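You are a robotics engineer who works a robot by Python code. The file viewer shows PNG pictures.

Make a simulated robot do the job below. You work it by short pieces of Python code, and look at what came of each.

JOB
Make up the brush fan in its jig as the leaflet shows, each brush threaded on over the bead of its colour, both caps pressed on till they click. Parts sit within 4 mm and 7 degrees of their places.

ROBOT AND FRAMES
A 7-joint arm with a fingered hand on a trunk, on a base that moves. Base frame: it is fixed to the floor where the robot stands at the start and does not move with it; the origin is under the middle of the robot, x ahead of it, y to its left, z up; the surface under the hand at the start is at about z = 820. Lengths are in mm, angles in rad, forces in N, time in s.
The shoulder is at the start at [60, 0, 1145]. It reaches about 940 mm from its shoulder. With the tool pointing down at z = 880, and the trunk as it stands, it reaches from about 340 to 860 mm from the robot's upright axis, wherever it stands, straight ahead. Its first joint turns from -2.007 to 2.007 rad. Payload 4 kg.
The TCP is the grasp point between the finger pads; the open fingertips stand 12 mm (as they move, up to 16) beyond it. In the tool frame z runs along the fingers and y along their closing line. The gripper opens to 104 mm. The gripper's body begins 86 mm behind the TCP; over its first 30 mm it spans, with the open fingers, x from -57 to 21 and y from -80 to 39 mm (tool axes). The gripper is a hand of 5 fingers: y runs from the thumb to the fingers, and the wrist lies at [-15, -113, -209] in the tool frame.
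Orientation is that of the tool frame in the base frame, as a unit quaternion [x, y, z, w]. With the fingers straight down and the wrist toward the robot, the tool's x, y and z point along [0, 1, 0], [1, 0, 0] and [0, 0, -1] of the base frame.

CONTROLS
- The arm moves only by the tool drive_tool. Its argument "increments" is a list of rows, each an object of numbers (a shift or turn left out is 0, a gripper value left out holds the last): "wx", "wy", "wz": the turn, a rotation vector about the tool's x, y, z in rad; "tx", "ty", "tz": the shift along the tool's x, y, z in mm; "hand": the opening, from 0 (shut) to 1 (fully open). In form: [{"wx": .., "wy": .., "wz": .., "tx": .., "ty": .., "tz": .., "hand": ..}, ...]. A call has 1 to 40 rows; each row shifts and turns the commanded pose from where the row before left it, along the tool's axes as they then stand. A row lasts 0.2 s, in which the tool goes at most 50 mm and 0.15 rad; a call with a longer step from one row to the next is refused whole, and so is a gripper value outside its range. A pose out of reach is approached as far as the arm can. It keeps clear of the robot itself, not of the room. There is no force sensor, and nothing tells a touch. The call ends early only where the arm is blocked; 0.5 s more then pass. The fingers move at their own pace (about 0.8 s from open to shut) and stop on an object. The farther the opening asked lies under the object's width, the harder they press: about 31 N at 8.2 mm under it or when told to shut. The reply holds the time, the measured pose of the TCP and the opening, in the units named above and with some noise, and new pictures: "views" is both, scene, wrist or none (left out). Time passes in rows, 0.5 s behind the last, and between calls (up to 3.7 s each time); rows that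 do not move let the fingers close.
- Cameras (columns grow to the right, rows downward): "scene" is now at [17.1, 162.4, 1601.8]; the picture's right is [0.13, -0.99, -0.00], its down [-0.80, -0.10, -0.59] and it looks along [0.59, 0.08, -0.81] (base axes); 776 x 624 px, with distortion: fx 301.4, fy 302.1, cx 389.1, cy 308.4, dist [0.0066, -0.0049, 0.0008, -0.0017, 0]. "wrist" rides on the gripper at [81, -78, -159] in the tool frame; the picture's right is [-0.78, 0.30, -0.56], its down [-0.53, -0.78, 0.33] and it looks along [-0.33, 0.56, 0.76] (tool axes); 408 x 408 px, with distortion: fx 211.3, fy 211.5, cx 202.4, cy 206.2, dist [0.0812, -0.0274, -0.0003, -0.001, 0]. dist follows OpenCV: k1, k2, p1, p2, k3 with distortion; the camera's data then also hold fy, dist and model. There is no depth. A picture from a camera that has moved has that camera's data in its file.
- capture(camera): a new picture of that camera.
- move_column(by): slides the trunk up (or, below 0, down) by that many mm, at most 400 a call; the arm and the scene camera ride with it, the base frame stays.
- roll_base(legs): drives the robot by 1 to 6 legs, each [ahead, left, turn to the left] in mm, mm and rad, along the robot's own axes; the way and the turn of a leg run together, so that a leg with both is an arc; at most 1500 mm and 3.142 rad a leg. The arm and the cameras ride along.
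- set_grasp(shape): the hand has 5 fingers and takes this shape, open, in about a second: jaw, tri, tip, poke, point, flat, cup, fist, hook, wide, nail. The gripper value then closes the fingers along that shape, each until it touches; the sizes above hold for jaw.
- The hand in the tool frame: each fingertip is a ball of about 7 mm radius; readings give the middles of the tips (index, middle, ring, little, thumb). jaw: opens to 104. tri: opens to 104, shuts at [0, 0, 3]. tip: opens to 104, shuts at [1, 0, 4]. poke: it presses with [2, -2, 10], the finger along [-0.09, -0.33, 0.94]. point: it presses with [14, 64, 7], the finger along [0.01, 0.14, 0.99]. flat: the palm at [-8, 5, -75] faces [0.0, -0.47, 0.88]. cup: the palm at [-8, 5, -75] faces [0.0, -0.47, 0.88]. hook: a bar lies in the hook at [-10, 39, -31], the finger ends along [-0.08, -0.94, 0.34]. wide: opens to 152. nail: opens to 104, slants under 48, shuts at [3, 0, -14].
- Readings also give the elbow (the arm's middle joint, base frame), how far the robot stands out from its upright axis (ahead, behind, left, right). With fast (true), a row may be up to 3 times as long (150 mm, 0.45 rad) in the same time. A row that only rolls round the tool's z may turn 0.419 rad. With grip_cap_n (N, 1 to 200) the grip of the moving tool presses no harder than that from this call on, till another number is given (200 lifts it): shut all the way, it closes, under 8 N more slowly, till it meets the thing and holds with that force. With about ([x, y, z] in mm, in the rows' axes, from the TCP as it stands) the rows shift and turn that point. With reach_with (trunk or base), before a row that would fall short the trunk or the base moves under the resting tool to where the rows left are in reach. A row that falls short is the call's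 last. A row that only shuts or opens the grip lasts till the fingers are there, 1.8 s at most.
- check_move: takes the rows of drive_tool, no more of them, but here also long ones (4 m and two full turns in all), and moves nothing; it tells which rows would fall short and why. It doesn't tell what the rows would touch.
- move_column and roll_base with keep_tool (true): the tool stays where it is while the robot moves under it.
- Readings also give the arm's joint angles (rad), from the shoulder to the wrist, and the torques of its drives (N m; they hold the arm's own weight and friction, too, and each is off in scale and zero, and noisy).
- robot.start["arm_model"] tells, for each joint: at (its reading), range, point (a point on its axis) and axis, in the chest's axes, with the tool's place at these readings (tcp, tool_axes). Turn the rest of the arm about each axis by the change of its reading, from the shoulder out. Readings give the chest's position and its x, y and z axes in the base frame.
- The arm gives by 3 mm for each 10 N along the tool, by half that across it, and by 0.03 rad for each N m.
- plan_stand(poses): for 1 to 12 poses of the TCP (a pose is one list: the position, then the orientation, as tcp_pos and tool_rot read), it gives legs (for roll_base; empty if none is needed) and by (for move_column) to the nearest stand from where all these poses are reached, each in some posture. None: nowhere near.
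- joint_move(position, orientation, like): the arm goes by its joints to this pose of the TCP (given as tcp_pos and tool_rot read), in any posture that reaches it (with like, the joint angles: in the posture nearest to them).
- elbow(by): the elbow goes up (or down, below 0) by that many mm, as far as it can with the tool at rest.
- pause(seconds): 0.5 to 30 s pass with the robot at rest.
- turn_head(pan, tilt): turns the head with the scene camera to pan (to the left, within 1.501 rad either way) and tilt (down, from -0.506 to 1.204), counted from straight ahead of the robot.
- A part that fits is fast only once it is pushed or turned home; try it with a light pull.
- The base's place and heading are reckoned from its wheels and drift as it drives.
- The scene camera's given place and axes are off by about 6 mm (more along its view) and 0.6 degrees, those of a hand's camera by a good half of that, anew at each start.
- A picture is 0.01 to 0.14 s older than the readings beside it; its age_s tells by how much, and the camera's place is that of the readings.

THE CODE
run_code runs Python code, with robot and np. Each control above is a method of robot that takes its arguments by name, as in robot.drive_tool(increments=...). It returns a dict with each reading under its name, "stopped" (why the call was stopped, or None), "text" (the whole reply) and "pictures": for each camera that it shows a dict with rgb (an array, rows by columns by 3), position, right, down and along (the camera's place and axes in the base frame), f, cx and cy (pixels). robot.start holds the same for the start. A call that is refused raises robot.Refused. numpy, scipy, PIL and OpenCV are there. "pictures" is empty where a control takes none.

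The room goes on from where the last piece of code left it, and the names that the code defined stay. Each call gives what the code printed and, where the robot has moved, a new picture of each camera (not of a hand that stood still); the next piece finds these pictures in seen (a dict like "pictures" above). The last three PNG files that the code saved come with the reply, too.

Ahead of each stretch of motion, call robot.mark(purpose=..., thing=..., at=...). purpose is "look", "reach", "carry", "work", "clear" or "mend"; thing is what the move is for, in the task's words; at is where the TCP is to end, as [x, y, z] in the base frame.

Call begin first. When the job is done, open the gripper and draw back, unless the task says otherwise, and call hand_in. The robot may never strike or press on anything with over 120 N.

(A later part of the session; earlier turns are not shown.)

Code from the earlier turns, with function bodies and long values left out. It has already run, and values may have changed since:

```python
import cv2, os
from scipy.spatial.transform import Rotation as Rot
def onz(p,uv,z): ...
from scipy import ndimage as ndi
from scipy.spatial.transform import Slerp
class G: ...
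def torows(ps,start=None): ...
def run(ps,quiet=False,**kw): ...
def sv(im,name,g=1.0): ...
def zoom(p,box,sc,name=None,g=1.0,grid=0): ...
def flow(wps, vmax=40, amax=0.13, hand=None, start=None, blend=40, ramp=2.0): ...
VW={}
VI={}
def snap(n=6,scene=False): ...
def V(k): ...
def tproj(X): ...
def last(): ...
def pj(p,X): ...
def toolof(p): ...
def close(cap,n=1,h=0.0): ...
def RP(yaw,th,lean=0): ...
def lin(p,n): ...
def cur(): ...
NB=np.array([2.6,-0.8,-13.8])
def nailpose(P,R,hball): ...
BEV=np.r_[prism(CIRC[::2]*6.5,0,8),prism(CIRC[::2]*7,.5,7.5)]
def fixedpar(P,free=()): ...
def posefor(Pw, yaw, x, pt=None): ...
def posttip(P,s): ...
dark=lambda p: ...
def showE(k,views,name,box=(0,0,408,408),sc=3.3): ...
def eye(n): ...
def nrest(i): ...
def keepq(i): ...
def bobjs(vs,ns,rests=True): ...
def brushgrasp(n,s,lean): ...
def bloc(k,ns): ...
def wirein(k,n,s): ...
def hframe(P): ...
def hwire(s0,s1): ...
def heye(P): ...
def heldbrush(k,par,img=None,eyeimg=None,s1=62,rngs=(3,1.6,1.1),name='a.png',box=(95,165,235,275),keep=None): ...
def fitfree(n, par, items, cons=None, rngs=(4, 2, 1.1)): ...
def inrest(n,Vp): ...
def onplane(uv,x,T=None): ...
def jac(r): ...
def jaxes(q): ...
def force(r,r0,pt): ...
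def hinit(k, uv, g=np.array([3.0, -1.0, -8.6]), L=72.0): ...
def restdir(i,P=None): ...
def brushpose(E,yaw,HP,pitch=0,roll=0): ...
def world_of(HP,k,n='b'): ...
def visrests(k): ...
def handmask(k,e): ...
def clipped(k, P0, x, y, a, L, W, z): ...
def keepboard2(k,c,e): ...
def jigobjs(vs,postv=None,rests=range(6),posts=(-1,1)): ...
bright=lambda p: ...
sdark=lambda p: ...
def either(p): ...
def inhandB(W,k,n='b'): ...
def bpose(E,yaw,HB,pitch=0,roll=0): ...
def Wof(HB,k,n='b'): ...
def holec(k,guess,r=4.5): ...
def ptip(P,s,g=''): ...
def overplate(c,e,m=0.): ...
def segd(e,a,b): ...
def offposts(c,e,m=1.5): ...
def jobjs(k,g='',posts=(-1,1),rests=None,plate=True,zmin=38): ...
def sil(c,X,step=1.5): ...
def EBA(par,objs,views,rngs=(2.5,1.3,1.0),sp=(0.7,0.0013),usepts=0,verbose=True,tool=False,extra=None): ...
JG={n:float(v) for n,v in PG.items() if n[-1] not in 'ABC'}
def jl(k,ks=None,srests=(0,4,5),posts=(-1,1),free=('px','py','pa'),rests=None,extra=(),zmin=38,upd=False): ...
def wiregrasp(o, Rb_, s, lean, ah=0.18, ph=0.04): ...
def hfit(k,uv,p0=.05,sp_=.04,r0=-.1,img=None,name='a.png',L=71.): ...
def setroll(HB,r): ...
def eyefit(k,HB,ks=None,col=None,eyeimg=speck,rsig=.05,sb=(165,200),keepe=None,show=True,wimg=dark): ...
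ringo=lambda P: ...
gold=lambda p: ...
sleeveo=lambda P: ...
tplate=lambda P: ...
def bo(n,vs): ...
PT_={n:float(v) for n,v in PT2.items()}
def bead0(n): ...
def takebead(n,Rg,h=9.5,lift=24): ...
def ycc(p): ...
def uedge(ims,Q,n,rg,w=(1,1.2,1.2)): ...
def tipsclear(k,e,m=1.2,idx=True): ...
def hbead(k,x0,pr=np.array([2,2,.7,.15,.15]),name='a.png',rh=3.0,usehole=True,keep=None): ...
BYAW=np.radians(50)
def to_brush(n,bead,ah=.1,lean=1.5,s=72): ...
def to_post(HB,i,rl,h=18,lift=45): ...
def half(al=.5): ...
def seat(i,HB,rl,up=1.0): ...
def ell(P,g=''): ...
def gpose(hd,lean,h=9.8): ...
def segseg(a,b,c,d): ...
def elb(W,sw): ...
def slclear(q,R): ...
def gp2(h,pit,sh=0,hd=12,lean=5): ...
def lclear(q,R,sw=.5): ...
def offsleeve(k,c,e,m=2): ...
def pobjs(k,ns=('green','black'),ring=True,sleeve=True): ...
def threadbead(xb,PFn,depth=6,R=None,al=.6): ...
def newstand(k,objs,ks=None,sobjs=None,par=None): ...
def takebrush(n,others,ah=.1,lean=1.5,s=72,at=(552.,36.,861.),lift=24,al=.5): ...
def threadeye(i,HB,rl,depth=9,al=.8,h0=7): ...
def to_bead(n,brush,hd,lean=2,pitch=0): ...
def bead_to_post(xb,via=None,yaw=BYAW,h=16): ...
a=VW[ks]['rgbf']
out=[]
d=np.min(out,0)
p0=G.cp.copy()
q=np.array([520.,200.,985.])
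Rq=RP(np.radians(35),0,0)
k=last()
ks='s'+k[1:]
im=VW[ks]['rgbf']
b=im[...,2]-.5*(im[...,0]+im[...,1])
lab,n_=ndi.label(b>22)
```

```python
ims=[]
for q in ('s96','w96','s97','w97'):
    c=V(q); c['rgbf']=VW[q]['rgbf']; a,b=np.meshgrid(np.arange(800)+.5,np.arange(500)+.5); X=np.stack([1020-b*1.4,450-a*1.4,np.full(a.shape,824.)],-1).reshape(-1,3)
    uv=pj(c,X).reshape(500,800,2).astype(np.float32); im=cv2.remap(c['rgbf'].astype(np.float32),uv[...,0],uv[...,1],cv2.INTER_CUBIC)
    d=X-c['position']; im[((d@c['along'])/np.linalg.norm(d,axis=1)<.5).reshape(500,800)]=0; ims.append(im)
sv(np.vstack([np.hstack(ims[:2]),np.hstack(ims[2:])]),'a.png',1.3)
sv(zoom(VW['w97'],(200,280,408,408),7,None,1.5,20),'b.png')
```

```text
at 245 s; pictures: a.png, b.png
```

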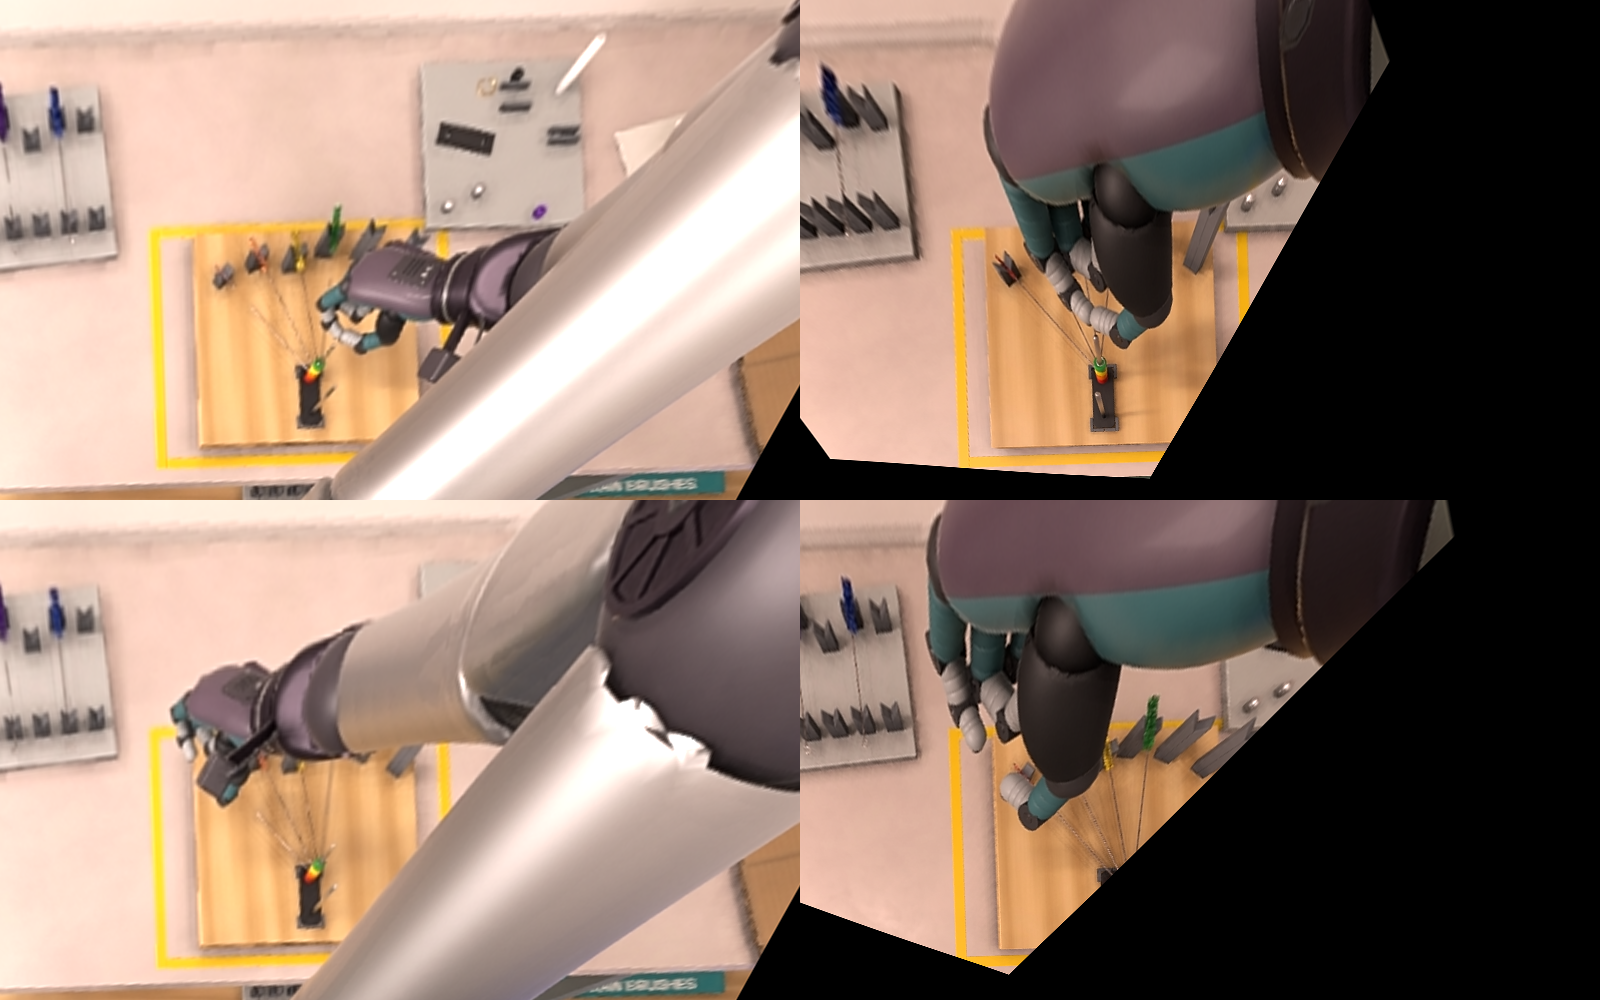

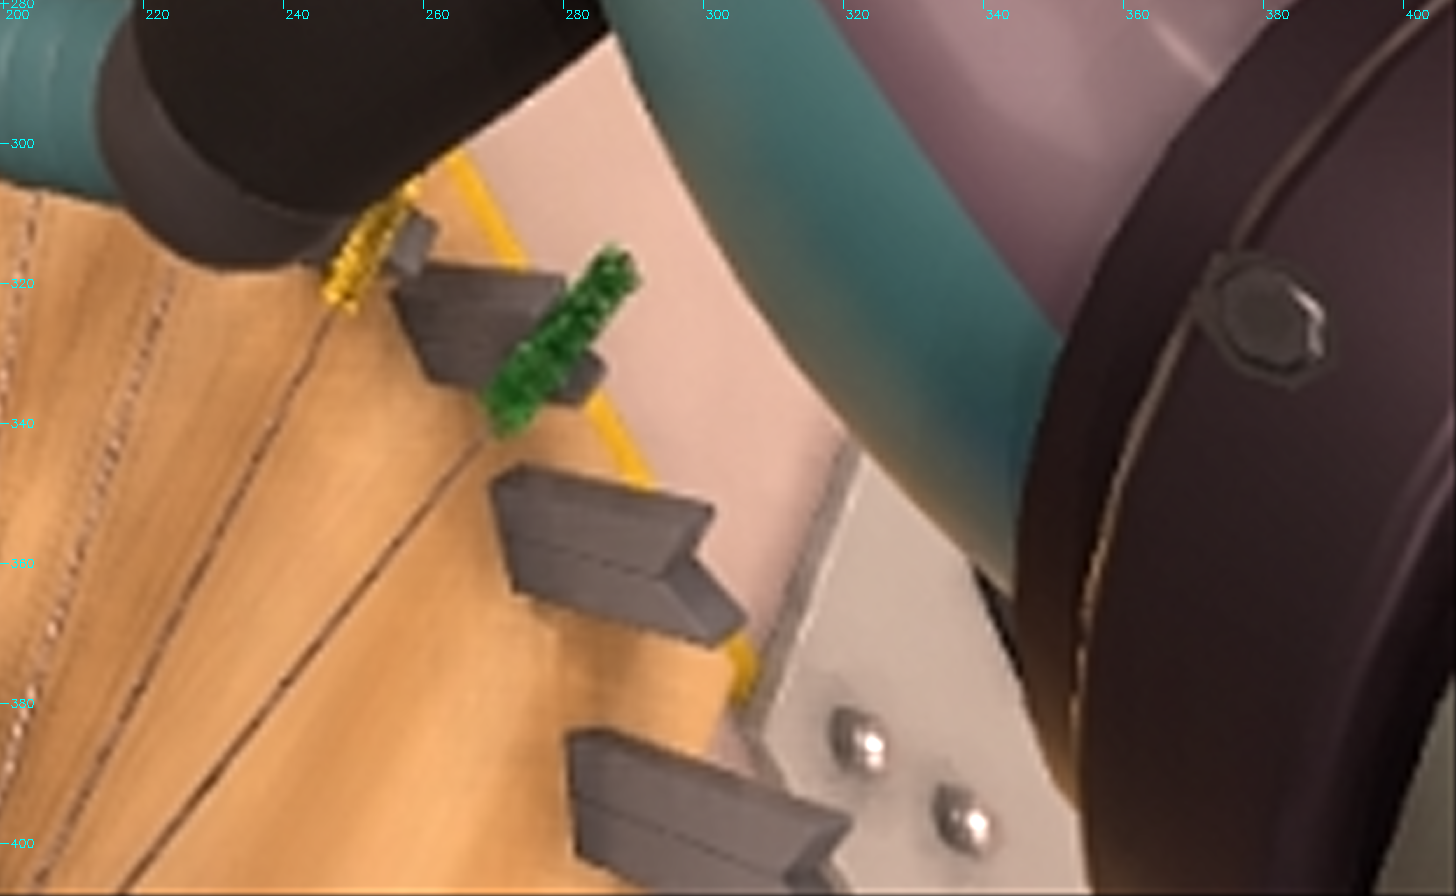

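```python
gx,gy=np.meshgrid(np.arange(375,700,15.),np.arange(-520,-125,15.)); UX=np.c_[gx.ravel(),gy.ravel(),np.full(gx.size,824.)]
res=[]
for hd in (20,0,-20,-40,-60):
  for x in (400,450,500):
    for y in (-150,-250,-350,-420):
      for z in (980,1040):
        R=RP(np.radians(hd),0,0); p=np.array([x,y,z],float); u=tproj((UX-p)@R); ok=(u>3).all(1)&(u<405).all(1); ok[ok]&=handmask('w97',u[ok])
        res.append((round(ok.mean(),2),hd,x,y,z))
for r_ in sorted(res)[::-1][:25]: print(r_)
```

```text
(np.float64(0.9), -60, 400, -150, 1040)
(np.float64(0.88), 0, 400, -420, 1040)
(np.float64(0.88), -40, 400, -250, 1040)
(np.float64(0.87), 20, 450, -420, 1040)
(np.float64(0.87), 20, 400, -420, 1040)
(np.float64(0.87), -60, 400, -150, 980)
(np.float64(0.87), -60, 400, -250, 1040)
(np.float64(0.85), -60, 450, -250, 1040)
(np.float64(0.84), -20, 400, -350, 1040)
(np.float64(0.83), -60, 400, -250, 980)
(np.float64(0.82), 20, 500, -420, 1040)
(np.float64(0.82), 0, 450, -420, 1040)
(np.float64(0.82), 0, 400, -350, 1040)
(np.float64(0.82), 0, 400, -420, 980)
(np.float64(0.82), -40, 400, -250, 980)
(np.float64(0.81), 20, 500, -350, 1040)
(np.float64(0.81), 20, 450, -350, 1040)
(np.float64(0.81), 20, 400, -420, 980)
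(np.float64(0.81), 0, 450, -350, 1040)
(np.float64(0.8), 20, 450, -420, 980)
(np.float64(0.8), -20, 450, -350, 1040)
(np.float64(0.8), -40, 450, -250, 1040)
(np.float64(0.8), -60, 500, -250, 1040)
(np.float64(0.8), -60, 450, -150, 1040)
(np.float64(0.79), 0, 500, -350, 1040)
at 245 s; pictures: none, as the robot has not moved
```

```python
q=np.array([410.,-260.,1030.]); Rq=RP(np.radians(-40),0,0)
ps=flow([(q,Rq,.24)],vmax=45,ramp=2.5)
t=robot.check_move(increments=torows(ps))['text']; print(t[:100]); assert t.startswith('every')
robot.mark(purpose='mend',thing='blue bead',at=[float(v) for v in q])
run(ps); snap(n=6,scene=True); k=last(); ks='s'+k[1:]
sv(zoom(VW[k],(0,0,408,408),3,None,1.5,20),'a.png')
for q_ in (k,ks):
  im=VW[q_]['rgbf']; b=im[...,2]-.5*(im[...,0]+im[...,1]); lab,n_=ndi.label(b>22)
  for j,s_ in enumerate(ndi.find_objects(lab)):
    if (lab==j+1).sum()<200: print(q_,np.round(ndi.center_of_mass(lab==j+1)[::-1],1),(lab==j+1).sum(),b[s_].max())
```

```text
every row is in reach
fingertips at the last pose, as now bent (base frame): [[424.0, -271.0, 1041.0
t 247.7 stop None tcp [405.8, -259.5, 1029.5] gap 24.7 q [0.764, 0.435, -0.436, 1.88, 1.1, 0.475, -1.311] tq [-0.59, -19.27, -1.06, -5.66, 0.34, -0.24, 0.07]
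   meas-cmd [-4.2  0.5 -0.5] rot [ 2.54 -5.44 -3.52] mrad; chest [72.5, 162.8, 1145.1]
view w98
w98 [256.4  66.6] 8 31.75
w98 [117.4 108.2] 35 39.83333333333334
w98 [349.3 157.5] 17 24.833333333333332
w98 [138.5 209.8] 53 69.58333333333333
w98 [217.1 270.9] 27 35.33333333333333
w98 [318. 335.] 1 22.91666666666667
w98 [321.9 339.6] 14 24.25
w98 [326. 344.] 1 22.083333333333336
w98 [327. 346.] 1 22.250000000000007
w98 [332.2 351.1] 24 28.083333333333336
s98 [381.5 259.5] 18 28.166666666666664
s98 [402.7 263. ] 34 48.41666666666667
s98 [608.4 314.6] 13 44.41666666666667
s98 [771.1 529.8] 186 120.25
s98 [576.5 530.9] 18 24.83333333333333
s98 [614.7 622.3] 27 83.0
at 248 s; pictures: scene, wrist, a.png
```

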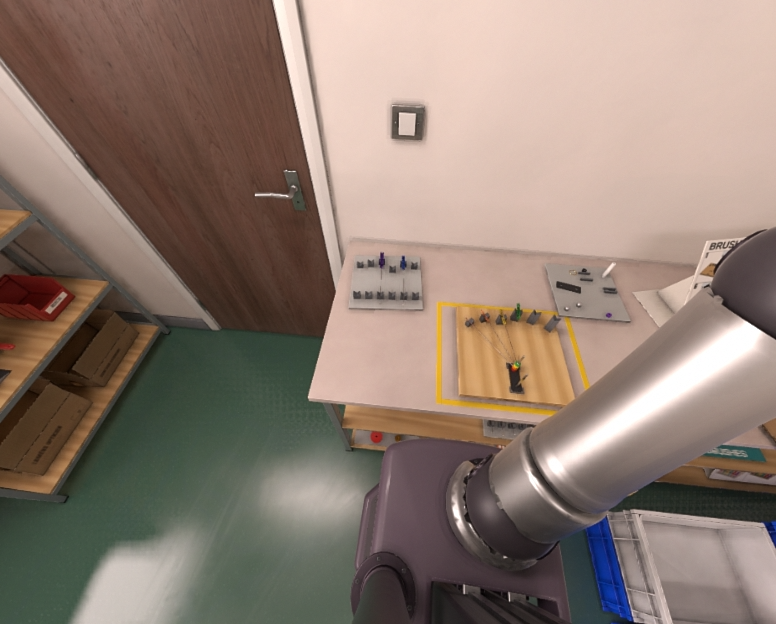

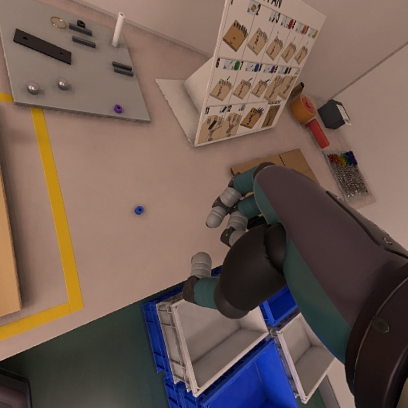

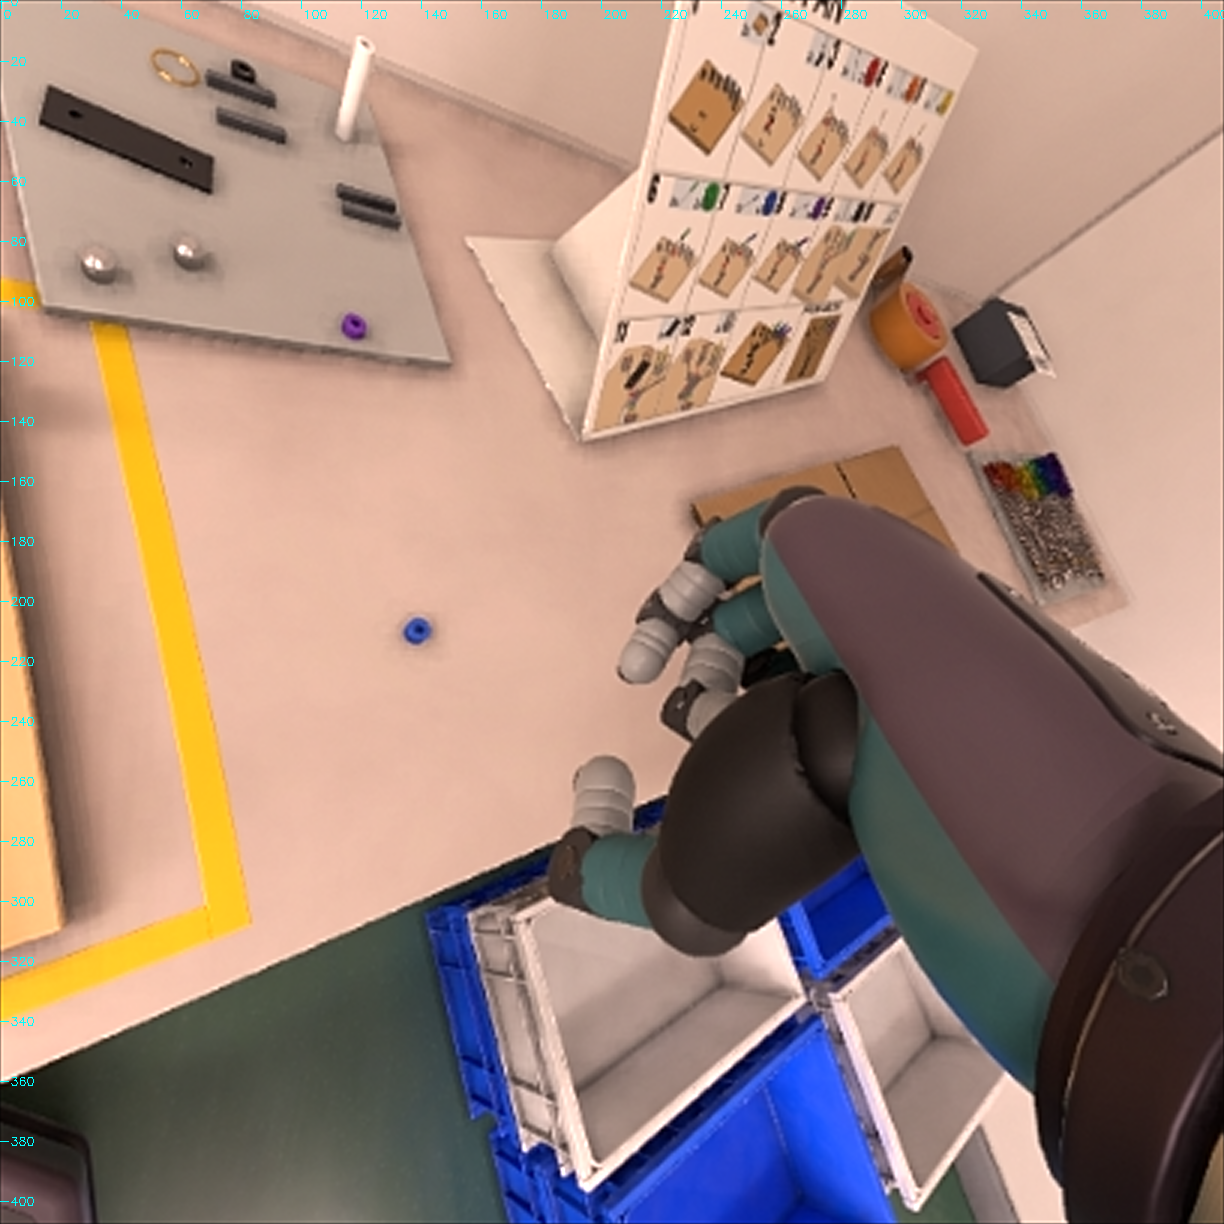

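```python
beadT=lambda P:BEV*[P['r']/7,P['r']/7,P['h']/8]+[P['ux'],P['uy'],P['uz']]
X=onz(V(k),[138.5,209.8],824.3); print(X)
par=fixedpar(PT_); par.update(ux=(X[0],4),uy=(X[1],4),uz=(820.3,1e-3))
P=EBA(par,[(tplate,dark,[k],None),bo('purple',[k]),(sleeveo,bright,[k],None),(beadT,lambda p:lin(p,'blue'),[k],None)],[k],rngs=(3,1.6,1.1),sp=(1.2,.0015))
zoom(VW[k],(124,196,154,226),24,'b.png',1.5,10)
UB=np.array([P['ux'],P['uy'],P['uz']]); k98=k
cur(); Rg=RP(np.radians(8),0,np.radians(2)); qg=nailpose(UB+[0,0,4],Rg,UB[2]+9.5)
ps=flow([(qg+[-8,0,75],Rg,.24),(qg+[0,0,20],Rg,.24)],vmax=30,blend=20,ramp=3)
t=robot.check_move(increments=torows(ps+[(qg,Rg,.24)]))['text']; print(qg,t[:100]); assert t.startswith('every')
robot.mark(purpose='mend',thing='blue bead',at=[float(v) for v in qg])
run(ps); snap(n=8,scene=True); k=last(); ks='s'+k[1:]
sv(zoom(VW[k],(0,0,408,408),3,None,1.5,20),'a.png')
```

```text
[ 504.89 -293.43  824.3 ]
{'ux': 505.226, 'uy': -294.249} rms 0.9670532501347051
w98 dv [ 0.69 -0.19  0.61 -0.11 -0.01 -1.45] [ 405.89 -258.7  1030.78]
[ 506.43 -297.11  816.04] every row is in reach
fingertips at the last pose, as now bent (base frame): [[527.0, -294.0, 827.0]
t 250.5 stop None tcp [508.7, -299.2, 832.9] gap 24.7 q [0.995, 1.136, -0.164, 1.255, 1.159, 0.857, -2.028] tq [0.4, -31.81, 0.03, -4.78, 0.71, 0.33, -0.05]
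   meas-cmd [ 2.27 -2.09 -3.14] rot [ 2.99  3.94 -2.29] mrad; chest [72.3, 162.6, 1143.4]
view w99
at 250 s; pictures: scene, wrist, b.png, a.png
```

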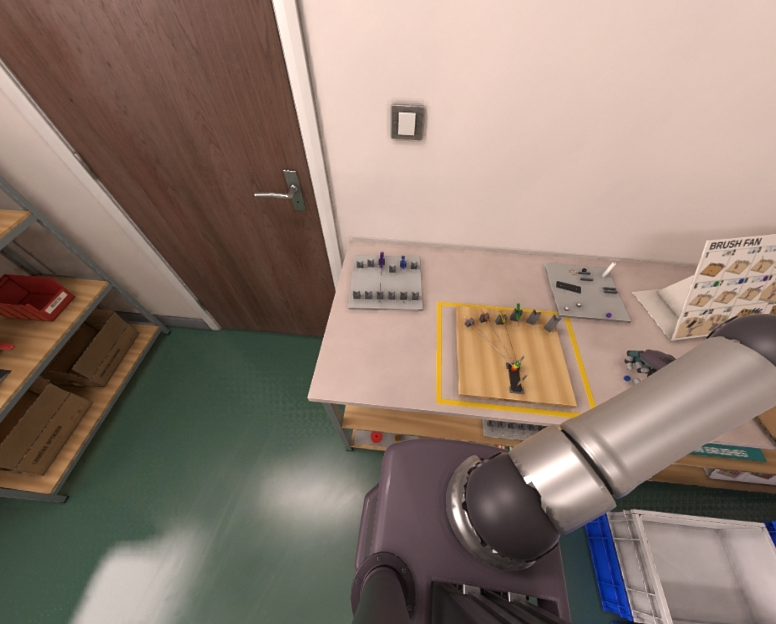

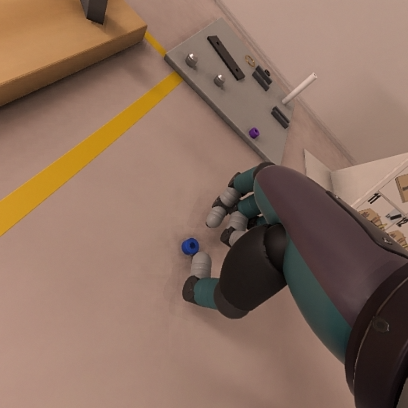

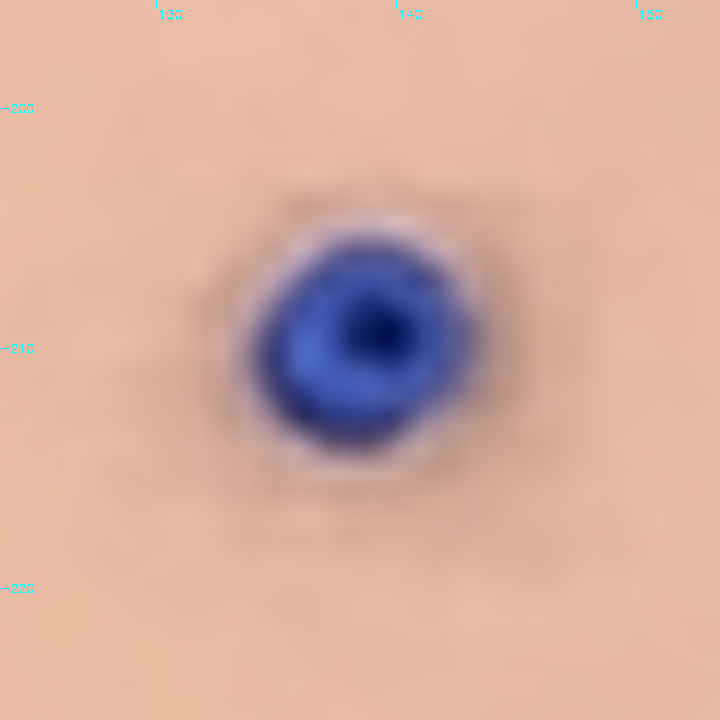

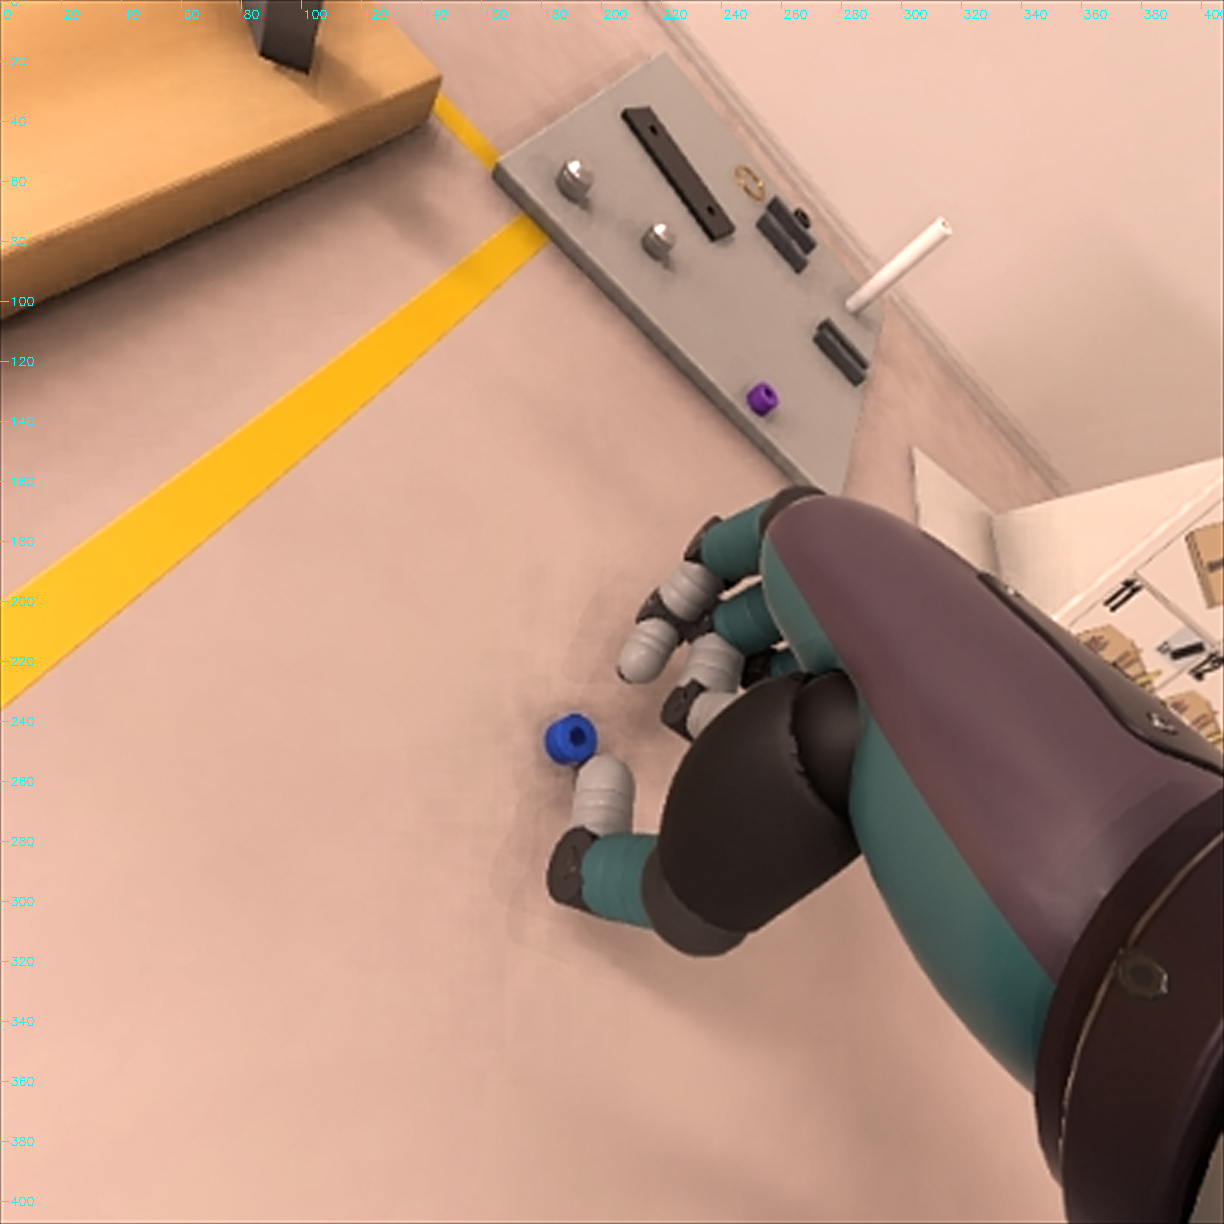

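```python
par=fixedpar(PT_); par.update(ux=(UB[0],3),uy=(UB[1],3),uz=(820.5,1.5)); vs=[k98,k,ks]
P=EBA(par,[(tplate,dark,vs,None),bo('purple',vs),(sleeveo,bright,[k98,k],None),(beadT,lambda p:lin(p,'blue'),vs,None)]+jobjs(ks,rests=(0,4,5),posts=()) if False else [(tplate,dark,vs,None),bo('purple',vs),(sleeveo,bright,[k98,k],None),(beadT,lambda p:lin(p,'blue'),vs,None)],vs,rngs=(3,1.6,1.1),sp=(1.0,.0015)); print(G.sd)
UB=np.array([P['ux'],P['uy'],P['uz']]); p,R=toolof(V(k)); print('bead in tool',R.T@(UB+[0,0,4]-p),p-G.cp)
for q in VW:
    if q[0]=='w' and VI[q]['r'] is not None and VI[q]['r'].get('shape')=='nail' and 3<VI[q]['r']['finger_gap']<10: print(q,VI[q]['r']['finger_gap'],VI[q]['r']['fingertips'][::4],VI[q]['r']['tcp_pos'])
```

```text
{'ux': 504.977, 'uy': -293.961, 'uz': 821.575} rms 0.8207817092508269
w98 dv [ 0.75 -0.36  0.55 -0.27  0.   -1.03] [ 406.   -258.89 1030.74]
w99 dv [ 1.04  0.19  1.4  -0.54  0.47  0.07] [ 508.26 -298.46  834.21]
s99 dv [-0.01 -0.25 -0.12 -0.47  0.27 -0.51] 
{'ux': np.float64(0.3779880046624435), 'uy': np.float64(0.3495191359938672), 'uz': np.float64(0.6985033767599101)}
bead in tool [ 4.87 -2.9   8.57] [ 1.83 -1.35 -1.82]
w28 9.0 [[4.4, 10.8, -13.5], [3.3, -14.4, -15.0]] [894.7, -307.9, 847.6]
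w29 7.2 [[4.1, 8.7, -13.3], [3.0, -14.0, -14.1]] [490.9, 10.3, 957.7]
w30 7.2 [[4.1, 8.7, -13.3], [3.0, -14.0, -14.1]] [480.9, 17.7, 923.4]
w31 7.2 [[4.1, 8.7, -13.3], [3.0, -14.0, -14.1]] [481.3, 18.3, 904.8]
w49 7.6 [[4.3, 9.9, -12.6], [3.3, -13.1, -15.3]] [715.8, -207.6, 849.0]
w50 7.6 [[4.3, 9.9, -12.6], [3.3, -13.1, -15.3]] [484.0, 24.3, 925.2]
w51 7.3 [[4.3, 9.9, -12.6], [3.3, -13.1, -15.3]] [485.1, 24.0, 904.8]
w60 6.3 [[3.8, 8.8, -13.5], [3.2, -14.2, -15.2]] [904.0, -191.3, 848.3]
w61 6.2 [[3.8, 8.8, -13.5], [3.2, -14.2, -15.2]] [485.8, 23.6, 927.3]
w62 6.1 [[3.8, 8.8, -13.5], [2.5, -12.3, -14.9]] [488.7, 22.8, 907.4]
w78 6.7 [[4.6, 9.9, -13.6], [2.8, -14.6, -15.4]] [922.0, -345.3, 842.7]
w79 6.7 [[4.6, 9.9, -13.6], [2.8, -14.6, -15.4]] [924.8, -349.2, 907.1]
w80 6.9 [[4.6, 9.9, -13.6], [1.9, -13.0, -15.3]] [485.7, 24.0, 924.0]
w81 6.3 [[4.1, 8.9, -12.4], [3.7, -14.5, -14.5]] [486.6, 24.8, 906.6]
w94 5.1 [[4.1, 8.9, -11.9], [3.0, -13.6, -14.8]] [721.0, -264.3, 847.4]
at 250 s; pictures: none, as the robot has not moved
```

```python
def takebead2(B,Rg,loc,name,h=9.7,al=.5,lift=20,xa=2.7,purpose='carry',at=(484.,24.,905.)):
    # B: bead's foot point; loc(k): localises view k and returns the bead's foot point
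    half(al); qg=np.array(B)+[0,0,4]-Rg@[xa,-.5,-8.5]; qg[2]=B[2]+h-(Rg@NB)[2]; r0=G.last
    run(flow([(qg,Rg)],vmax=6,ramp=1.5)); print(force(G.last,r0,(3,0,-6)))
    snap(n=5); k=last(); B=loc(k); p,R=toolof(V(k)); b=R.T@(B+[0,0,4]-p); print('bead in tool',b)
    if abs(b[0]-xa)>1.1 or abs(b[2]+8.2)>1.5: zoom(VW[k],(165,195,245,285),12,'b.png',1.5,10); return None
    close(4)
    robot.mark(purpose=purpose,thing=name+' bead',at=list(at))
    run(flow([(G.cp+[0,0,lift],None)],vmax=8,ramp=1.5)); print(G.last['fingertips'][::4])
    snap(n=6); k=last(); zoom(VW[k],(165,195,245,285),12,'b.png',1.5,10); return k
def locU(k):
    par=fixedpar(PT_); par.update(ux=(UB[0],.3),uy=(UB[1],.3),uz=(UB[2],1e-3))
    P=EBA(par,[(tplate,dark,[k],None),bo('purple',[k]),(sleeveo,bright,[k],None),(beadT,lambda p:lin(p,'blue'),[k],None)],[k],rngs=(3,1.6,1.1),sp=(1.0,.0015)); return np.array([P['ux'],P['uy'],P['uz']])
k=takebead2(UB,Rg,locU,'blue')
if k: xb=hbead(k,[4.5,-2.3,-6.4,0,.04])
```

```text
t 251.9 stop None tcp [505.8, -297.4, 816.6] gap 24.7 q [1.005, 1.168, -0.148, 1.25, 1.169, 0.836, -2.066] tq [0.32, -31.96, 0.07, -4.67, 0.61, 0.39, -0.05]
   meas-cmd [-0.34 -0.88 -0.91] rot [-5.59  3.31  4.71] mrad; chest [72.3, 162.6, 1143.4]
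(array([ 0.33, -0.36, -0.18]), 0.38217986590038633)
view w100
{'ux': 505.048, 'uy': -293.933} rms 0.7752187386156117
w100 dv [-0.39 -0.39  1.61 -0.86  0.68  1.2 ] [ 506.02 -297.98  816.97]
bead in tool [ 4.1  -0.12 -8.63]
at 252 s; pictures: scene, wrist, b.png
```

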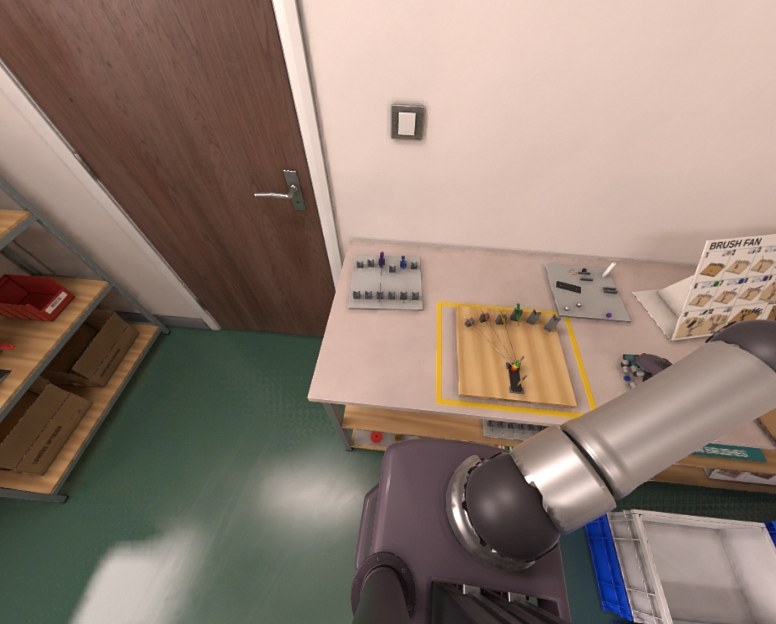

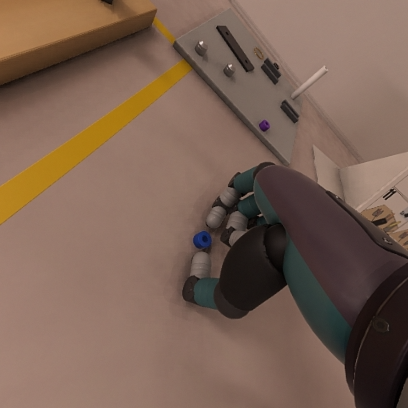

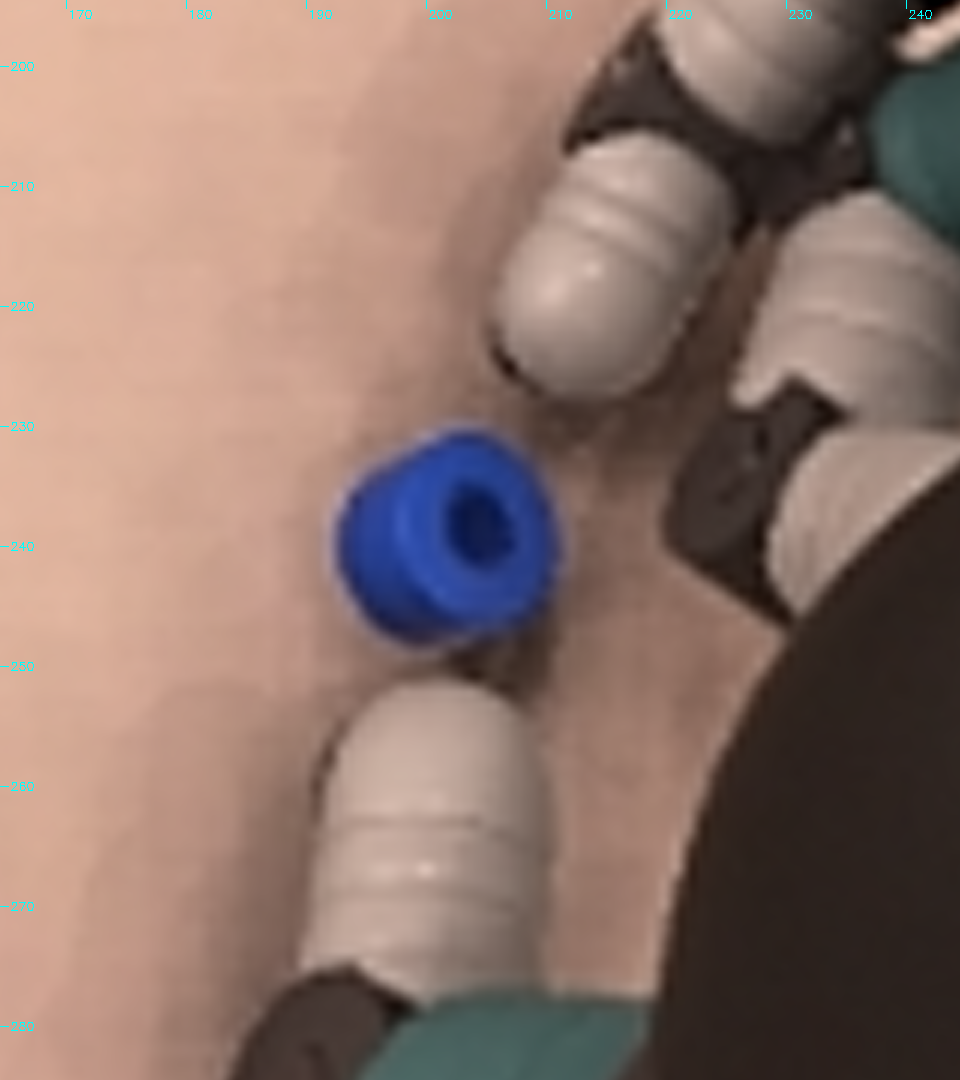

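```python
run([(G.cp+G.cR[:,0]*1.4,G.cR,.24)]*2,quiet=True); close(4)
robot.mark(purpose='carry',thing='blue bead',at=[484.,24.,905.])
run(flow([(G.cp+[0,0,20],None)],vmax=8,ramp=1.5)); print(G.last['fingertips'][::4])
snap(n=6); k=last(); zoom(VW[k],(165,195,245,285),12,'b.png',1.5,10)
xb=hbead(k,[4.5,-2.3,-6.4,0,.04])
P=EBA(fixedpar(PT_),[(tplate,dark,[k],None),bo('purple',[k]),(sleeveo,bright,[k],None)],[k],rngs=(3,1.6,1.1),sp=(1.0,.0015))
```

```text
t 254.0 stop None tcp [506.1, -296.8, 815.5] gap 8.0 q [1.005, 1.166, -0.145, 1.255, 1.173, 0.833, -2.072] tq [-0.28, -31.24, -0.21, -4.45, 0.44, 0.44, 0.05]
   meas-cmd [ 0.15 -1.66 -2.01] rot [-5.59  3.31  4.71] mrad; chest [72.2, 162.6, 1143.5]
[[4.3, 9.8, -12.7], [-9.1, -2.6, -52.4], [-25.0, -7.0, -60.5], [-35.9, -8.0, -66.9], [3.0, -14.0, -14.6]]
t 255.2 stop None tcp [507.7, -295.9, 834.3] gap 7.5 q [0.998, 1.126, -0.152, 1.271, 1.155, 0.846, -2.042] tq [-0.42, -32.88, -0.25, -4.54, 0.49, 0.5, 0.09]
   meas-cmd [ 1.75 -0.76 -3.21] rot [-5.59  3.31  4.71] mrad; chest [72.3, 162.6, 1143.4]
[[4.3, 9.8, -12.7], [3.0, -14.0, -14.6]]
view w101
w101 bead in hand [ 3.08 -3.8  -6.38] pitch,lean deg [-12.9    4.16] sd [0.39 0.43 0.68 2.58 4.17]
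{} rms 1.118664935387296
w101 dv [-0.12 -0.7   1.68 -0.39  0.13 -2.06] [ 507.35 -295.77  835.52]
at 255 s; pictures: scene, wrist, b.png, a.png
```

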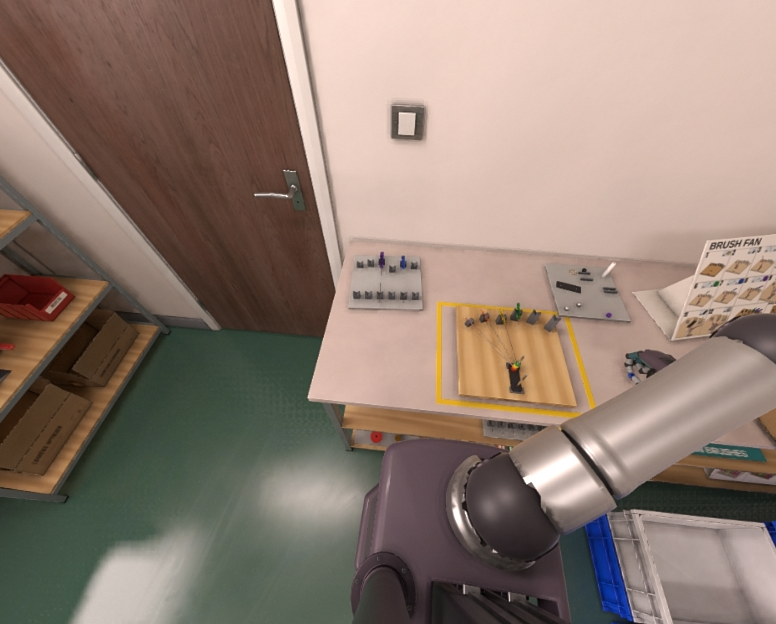

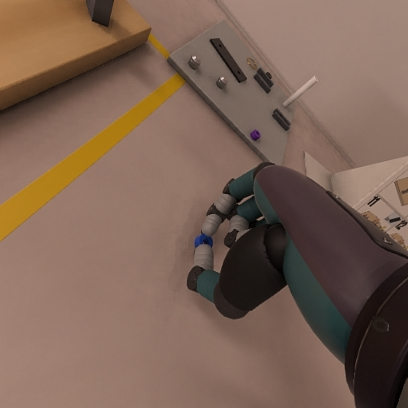

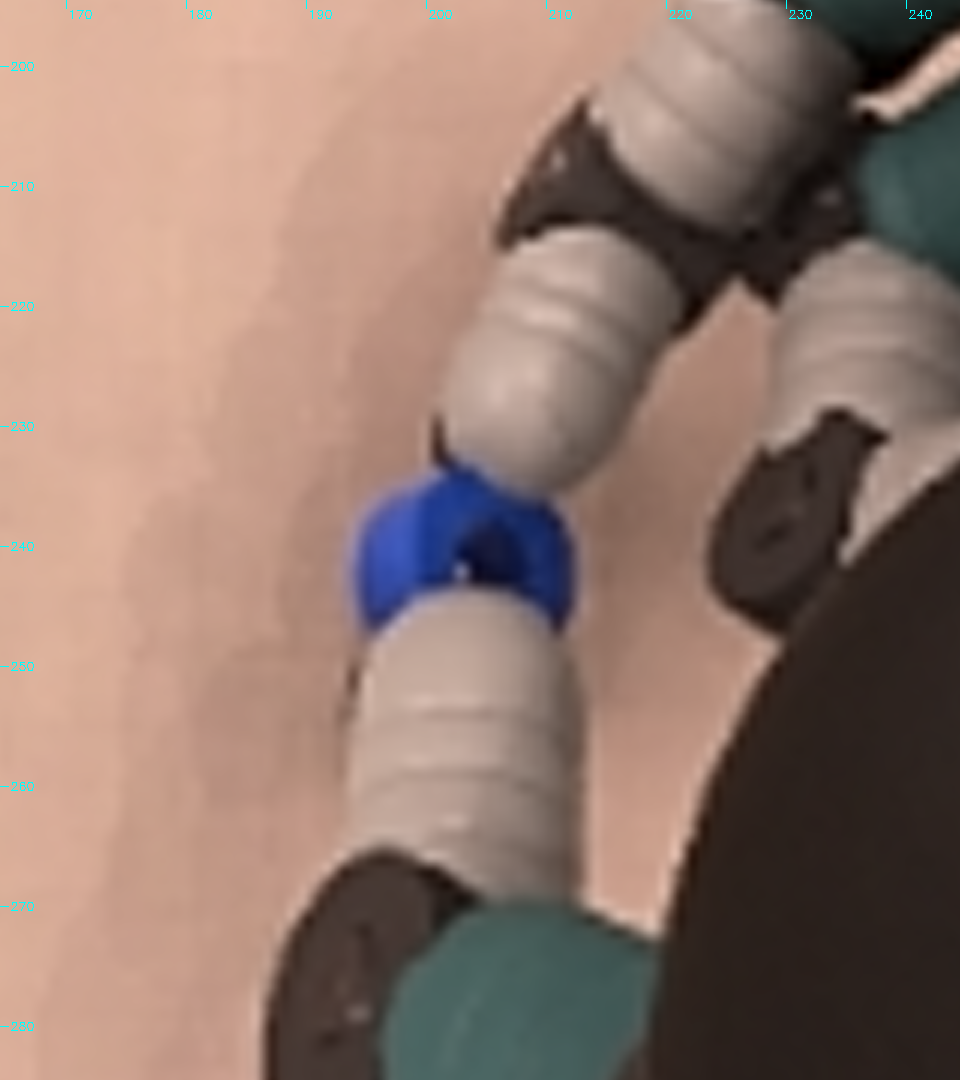

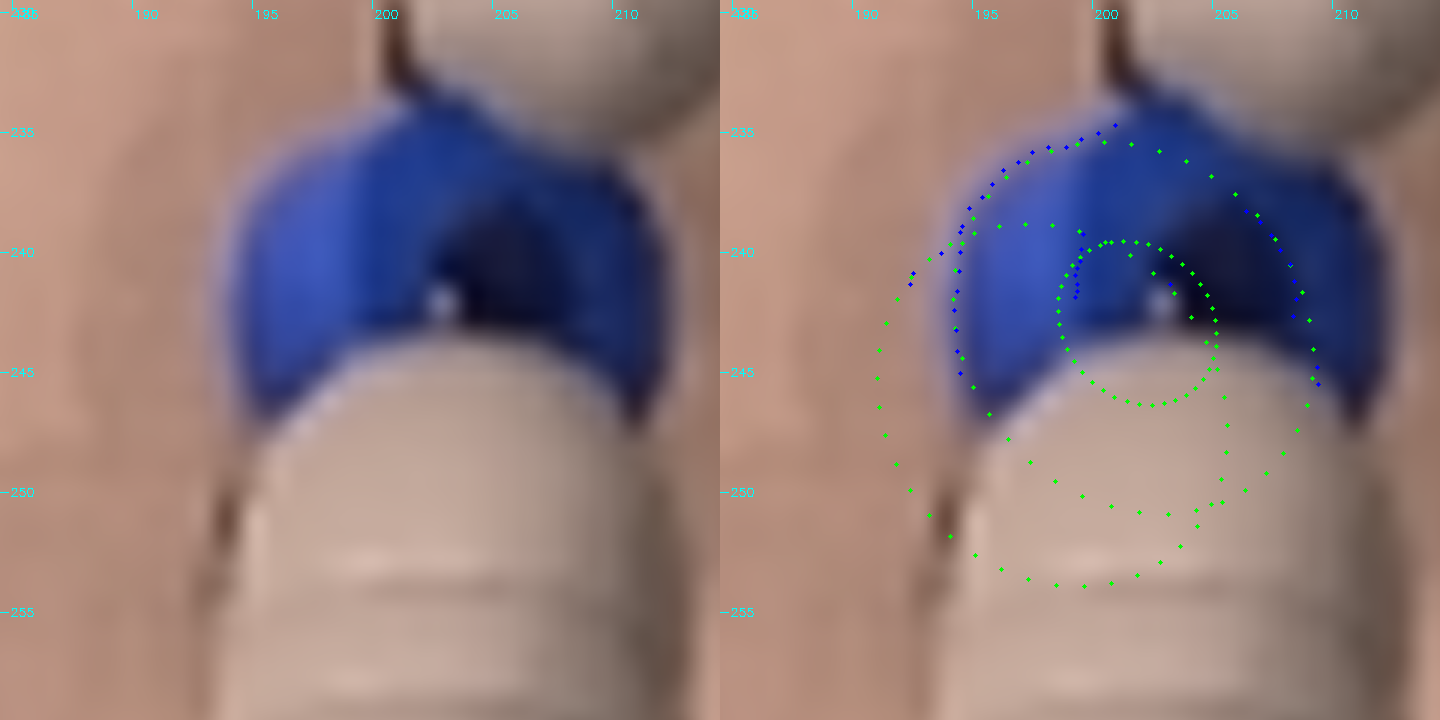

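```python
xb=hbead(k,[2.6,-2.5,-8.3,0,.04],name='c.png')
def bead_to_post(xb,via=None,yaw=BYAW,h=16,vmax=32):
    half(.6); PFn=posttip(JG,1); q,Rq=posefor(PFn+[0,0,h],yaw,xb); p0=G.cp.copy(); R0_=G.cR.copy(); Rm=Slerp([0,1],Rot.from_matrix([R0_,Rq]))
    ps=flow((via or [(p0+[-8,8,50],R0_),(np.r_[p0[:2]+(q-p0)[:2]*.3,950],Rm(.35).as_matrix())])+[(q+np.r_[(p0-q)[:2]/np.linalg.norm((p0-q)[:2])*50,26],Rq),(q,Rq)],vmax=vmax,blend=28,ramp=3)
    t=robot.check_move(increments=torows(ps))['text']; assert t.startswith('every'),t
    run(ps); snap(n=8,scene=True); k=last(); print(G.last['fingertips'][::4])
    xb2=hbead(k,xb); c=tproj(xb2[:3])[0]; VI[k]['mask']=[(c,c,12)]; P=jl(k,zmin=28); showE(k,[k],'b.png'); p,R=toolof(V(k)); print('bead',p+R@xb2[:3]); return xb2,P
if abs(np.degrees(xb[3]))<7:
    xb[3]*=.7
    xb2,P=bead_to_post(xb,via=[(G.cp+[-2,20,50],None),(np.array([495,-160,935.]),RP(np.radians(30),0,.03))])
```

```text
w101 bead in hand [ 1.93 -1.56 -8.58] pitch,lean deg [-0.67 -0.55] sd [0.38 0.43 0.7  1.71 3.11]
t 258.8 stop None tcp [480.3, 26.2, 924.1] gap 7.5 q [0.674, 0.586, -0.012, 2.016, 0.974, 0.812, -2.344] tq [0.42, -19.86, 0.66, -2.89, 0.53, 0.53, -0.03]
   meas-cmd [-2.22  1.79 -0.96] rot [0.59 0.82 2.16] mrad; chest [71.2, 163.3, 1145.3]
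view w102
[[4.3, 9.8, -12.7], [3.0, -14.0, -14.6]]
w102 bead in hand [ 2.67 -1.64 -8.58] pitch,lean deg [-1.05  2.03] sd [0.34 0.39 0.64 1.65 2.98]
tcp [480.99  25.94 924.42] -cmd [-1.53  1.53 -0.64] dv [-0.85 -1.61 -0.18 -0.37  0.1  -1.33] {'px': np.float64(0.226), 'py': np.float64(-0.323), 'pa': np.float64(-0.013)} rms 0.51 far post [480.38  23.82 917.67]
bead [478.    26.39 933.04]
at 259 s; pictures: scene, wrist, c.png, a.png, b.png
```

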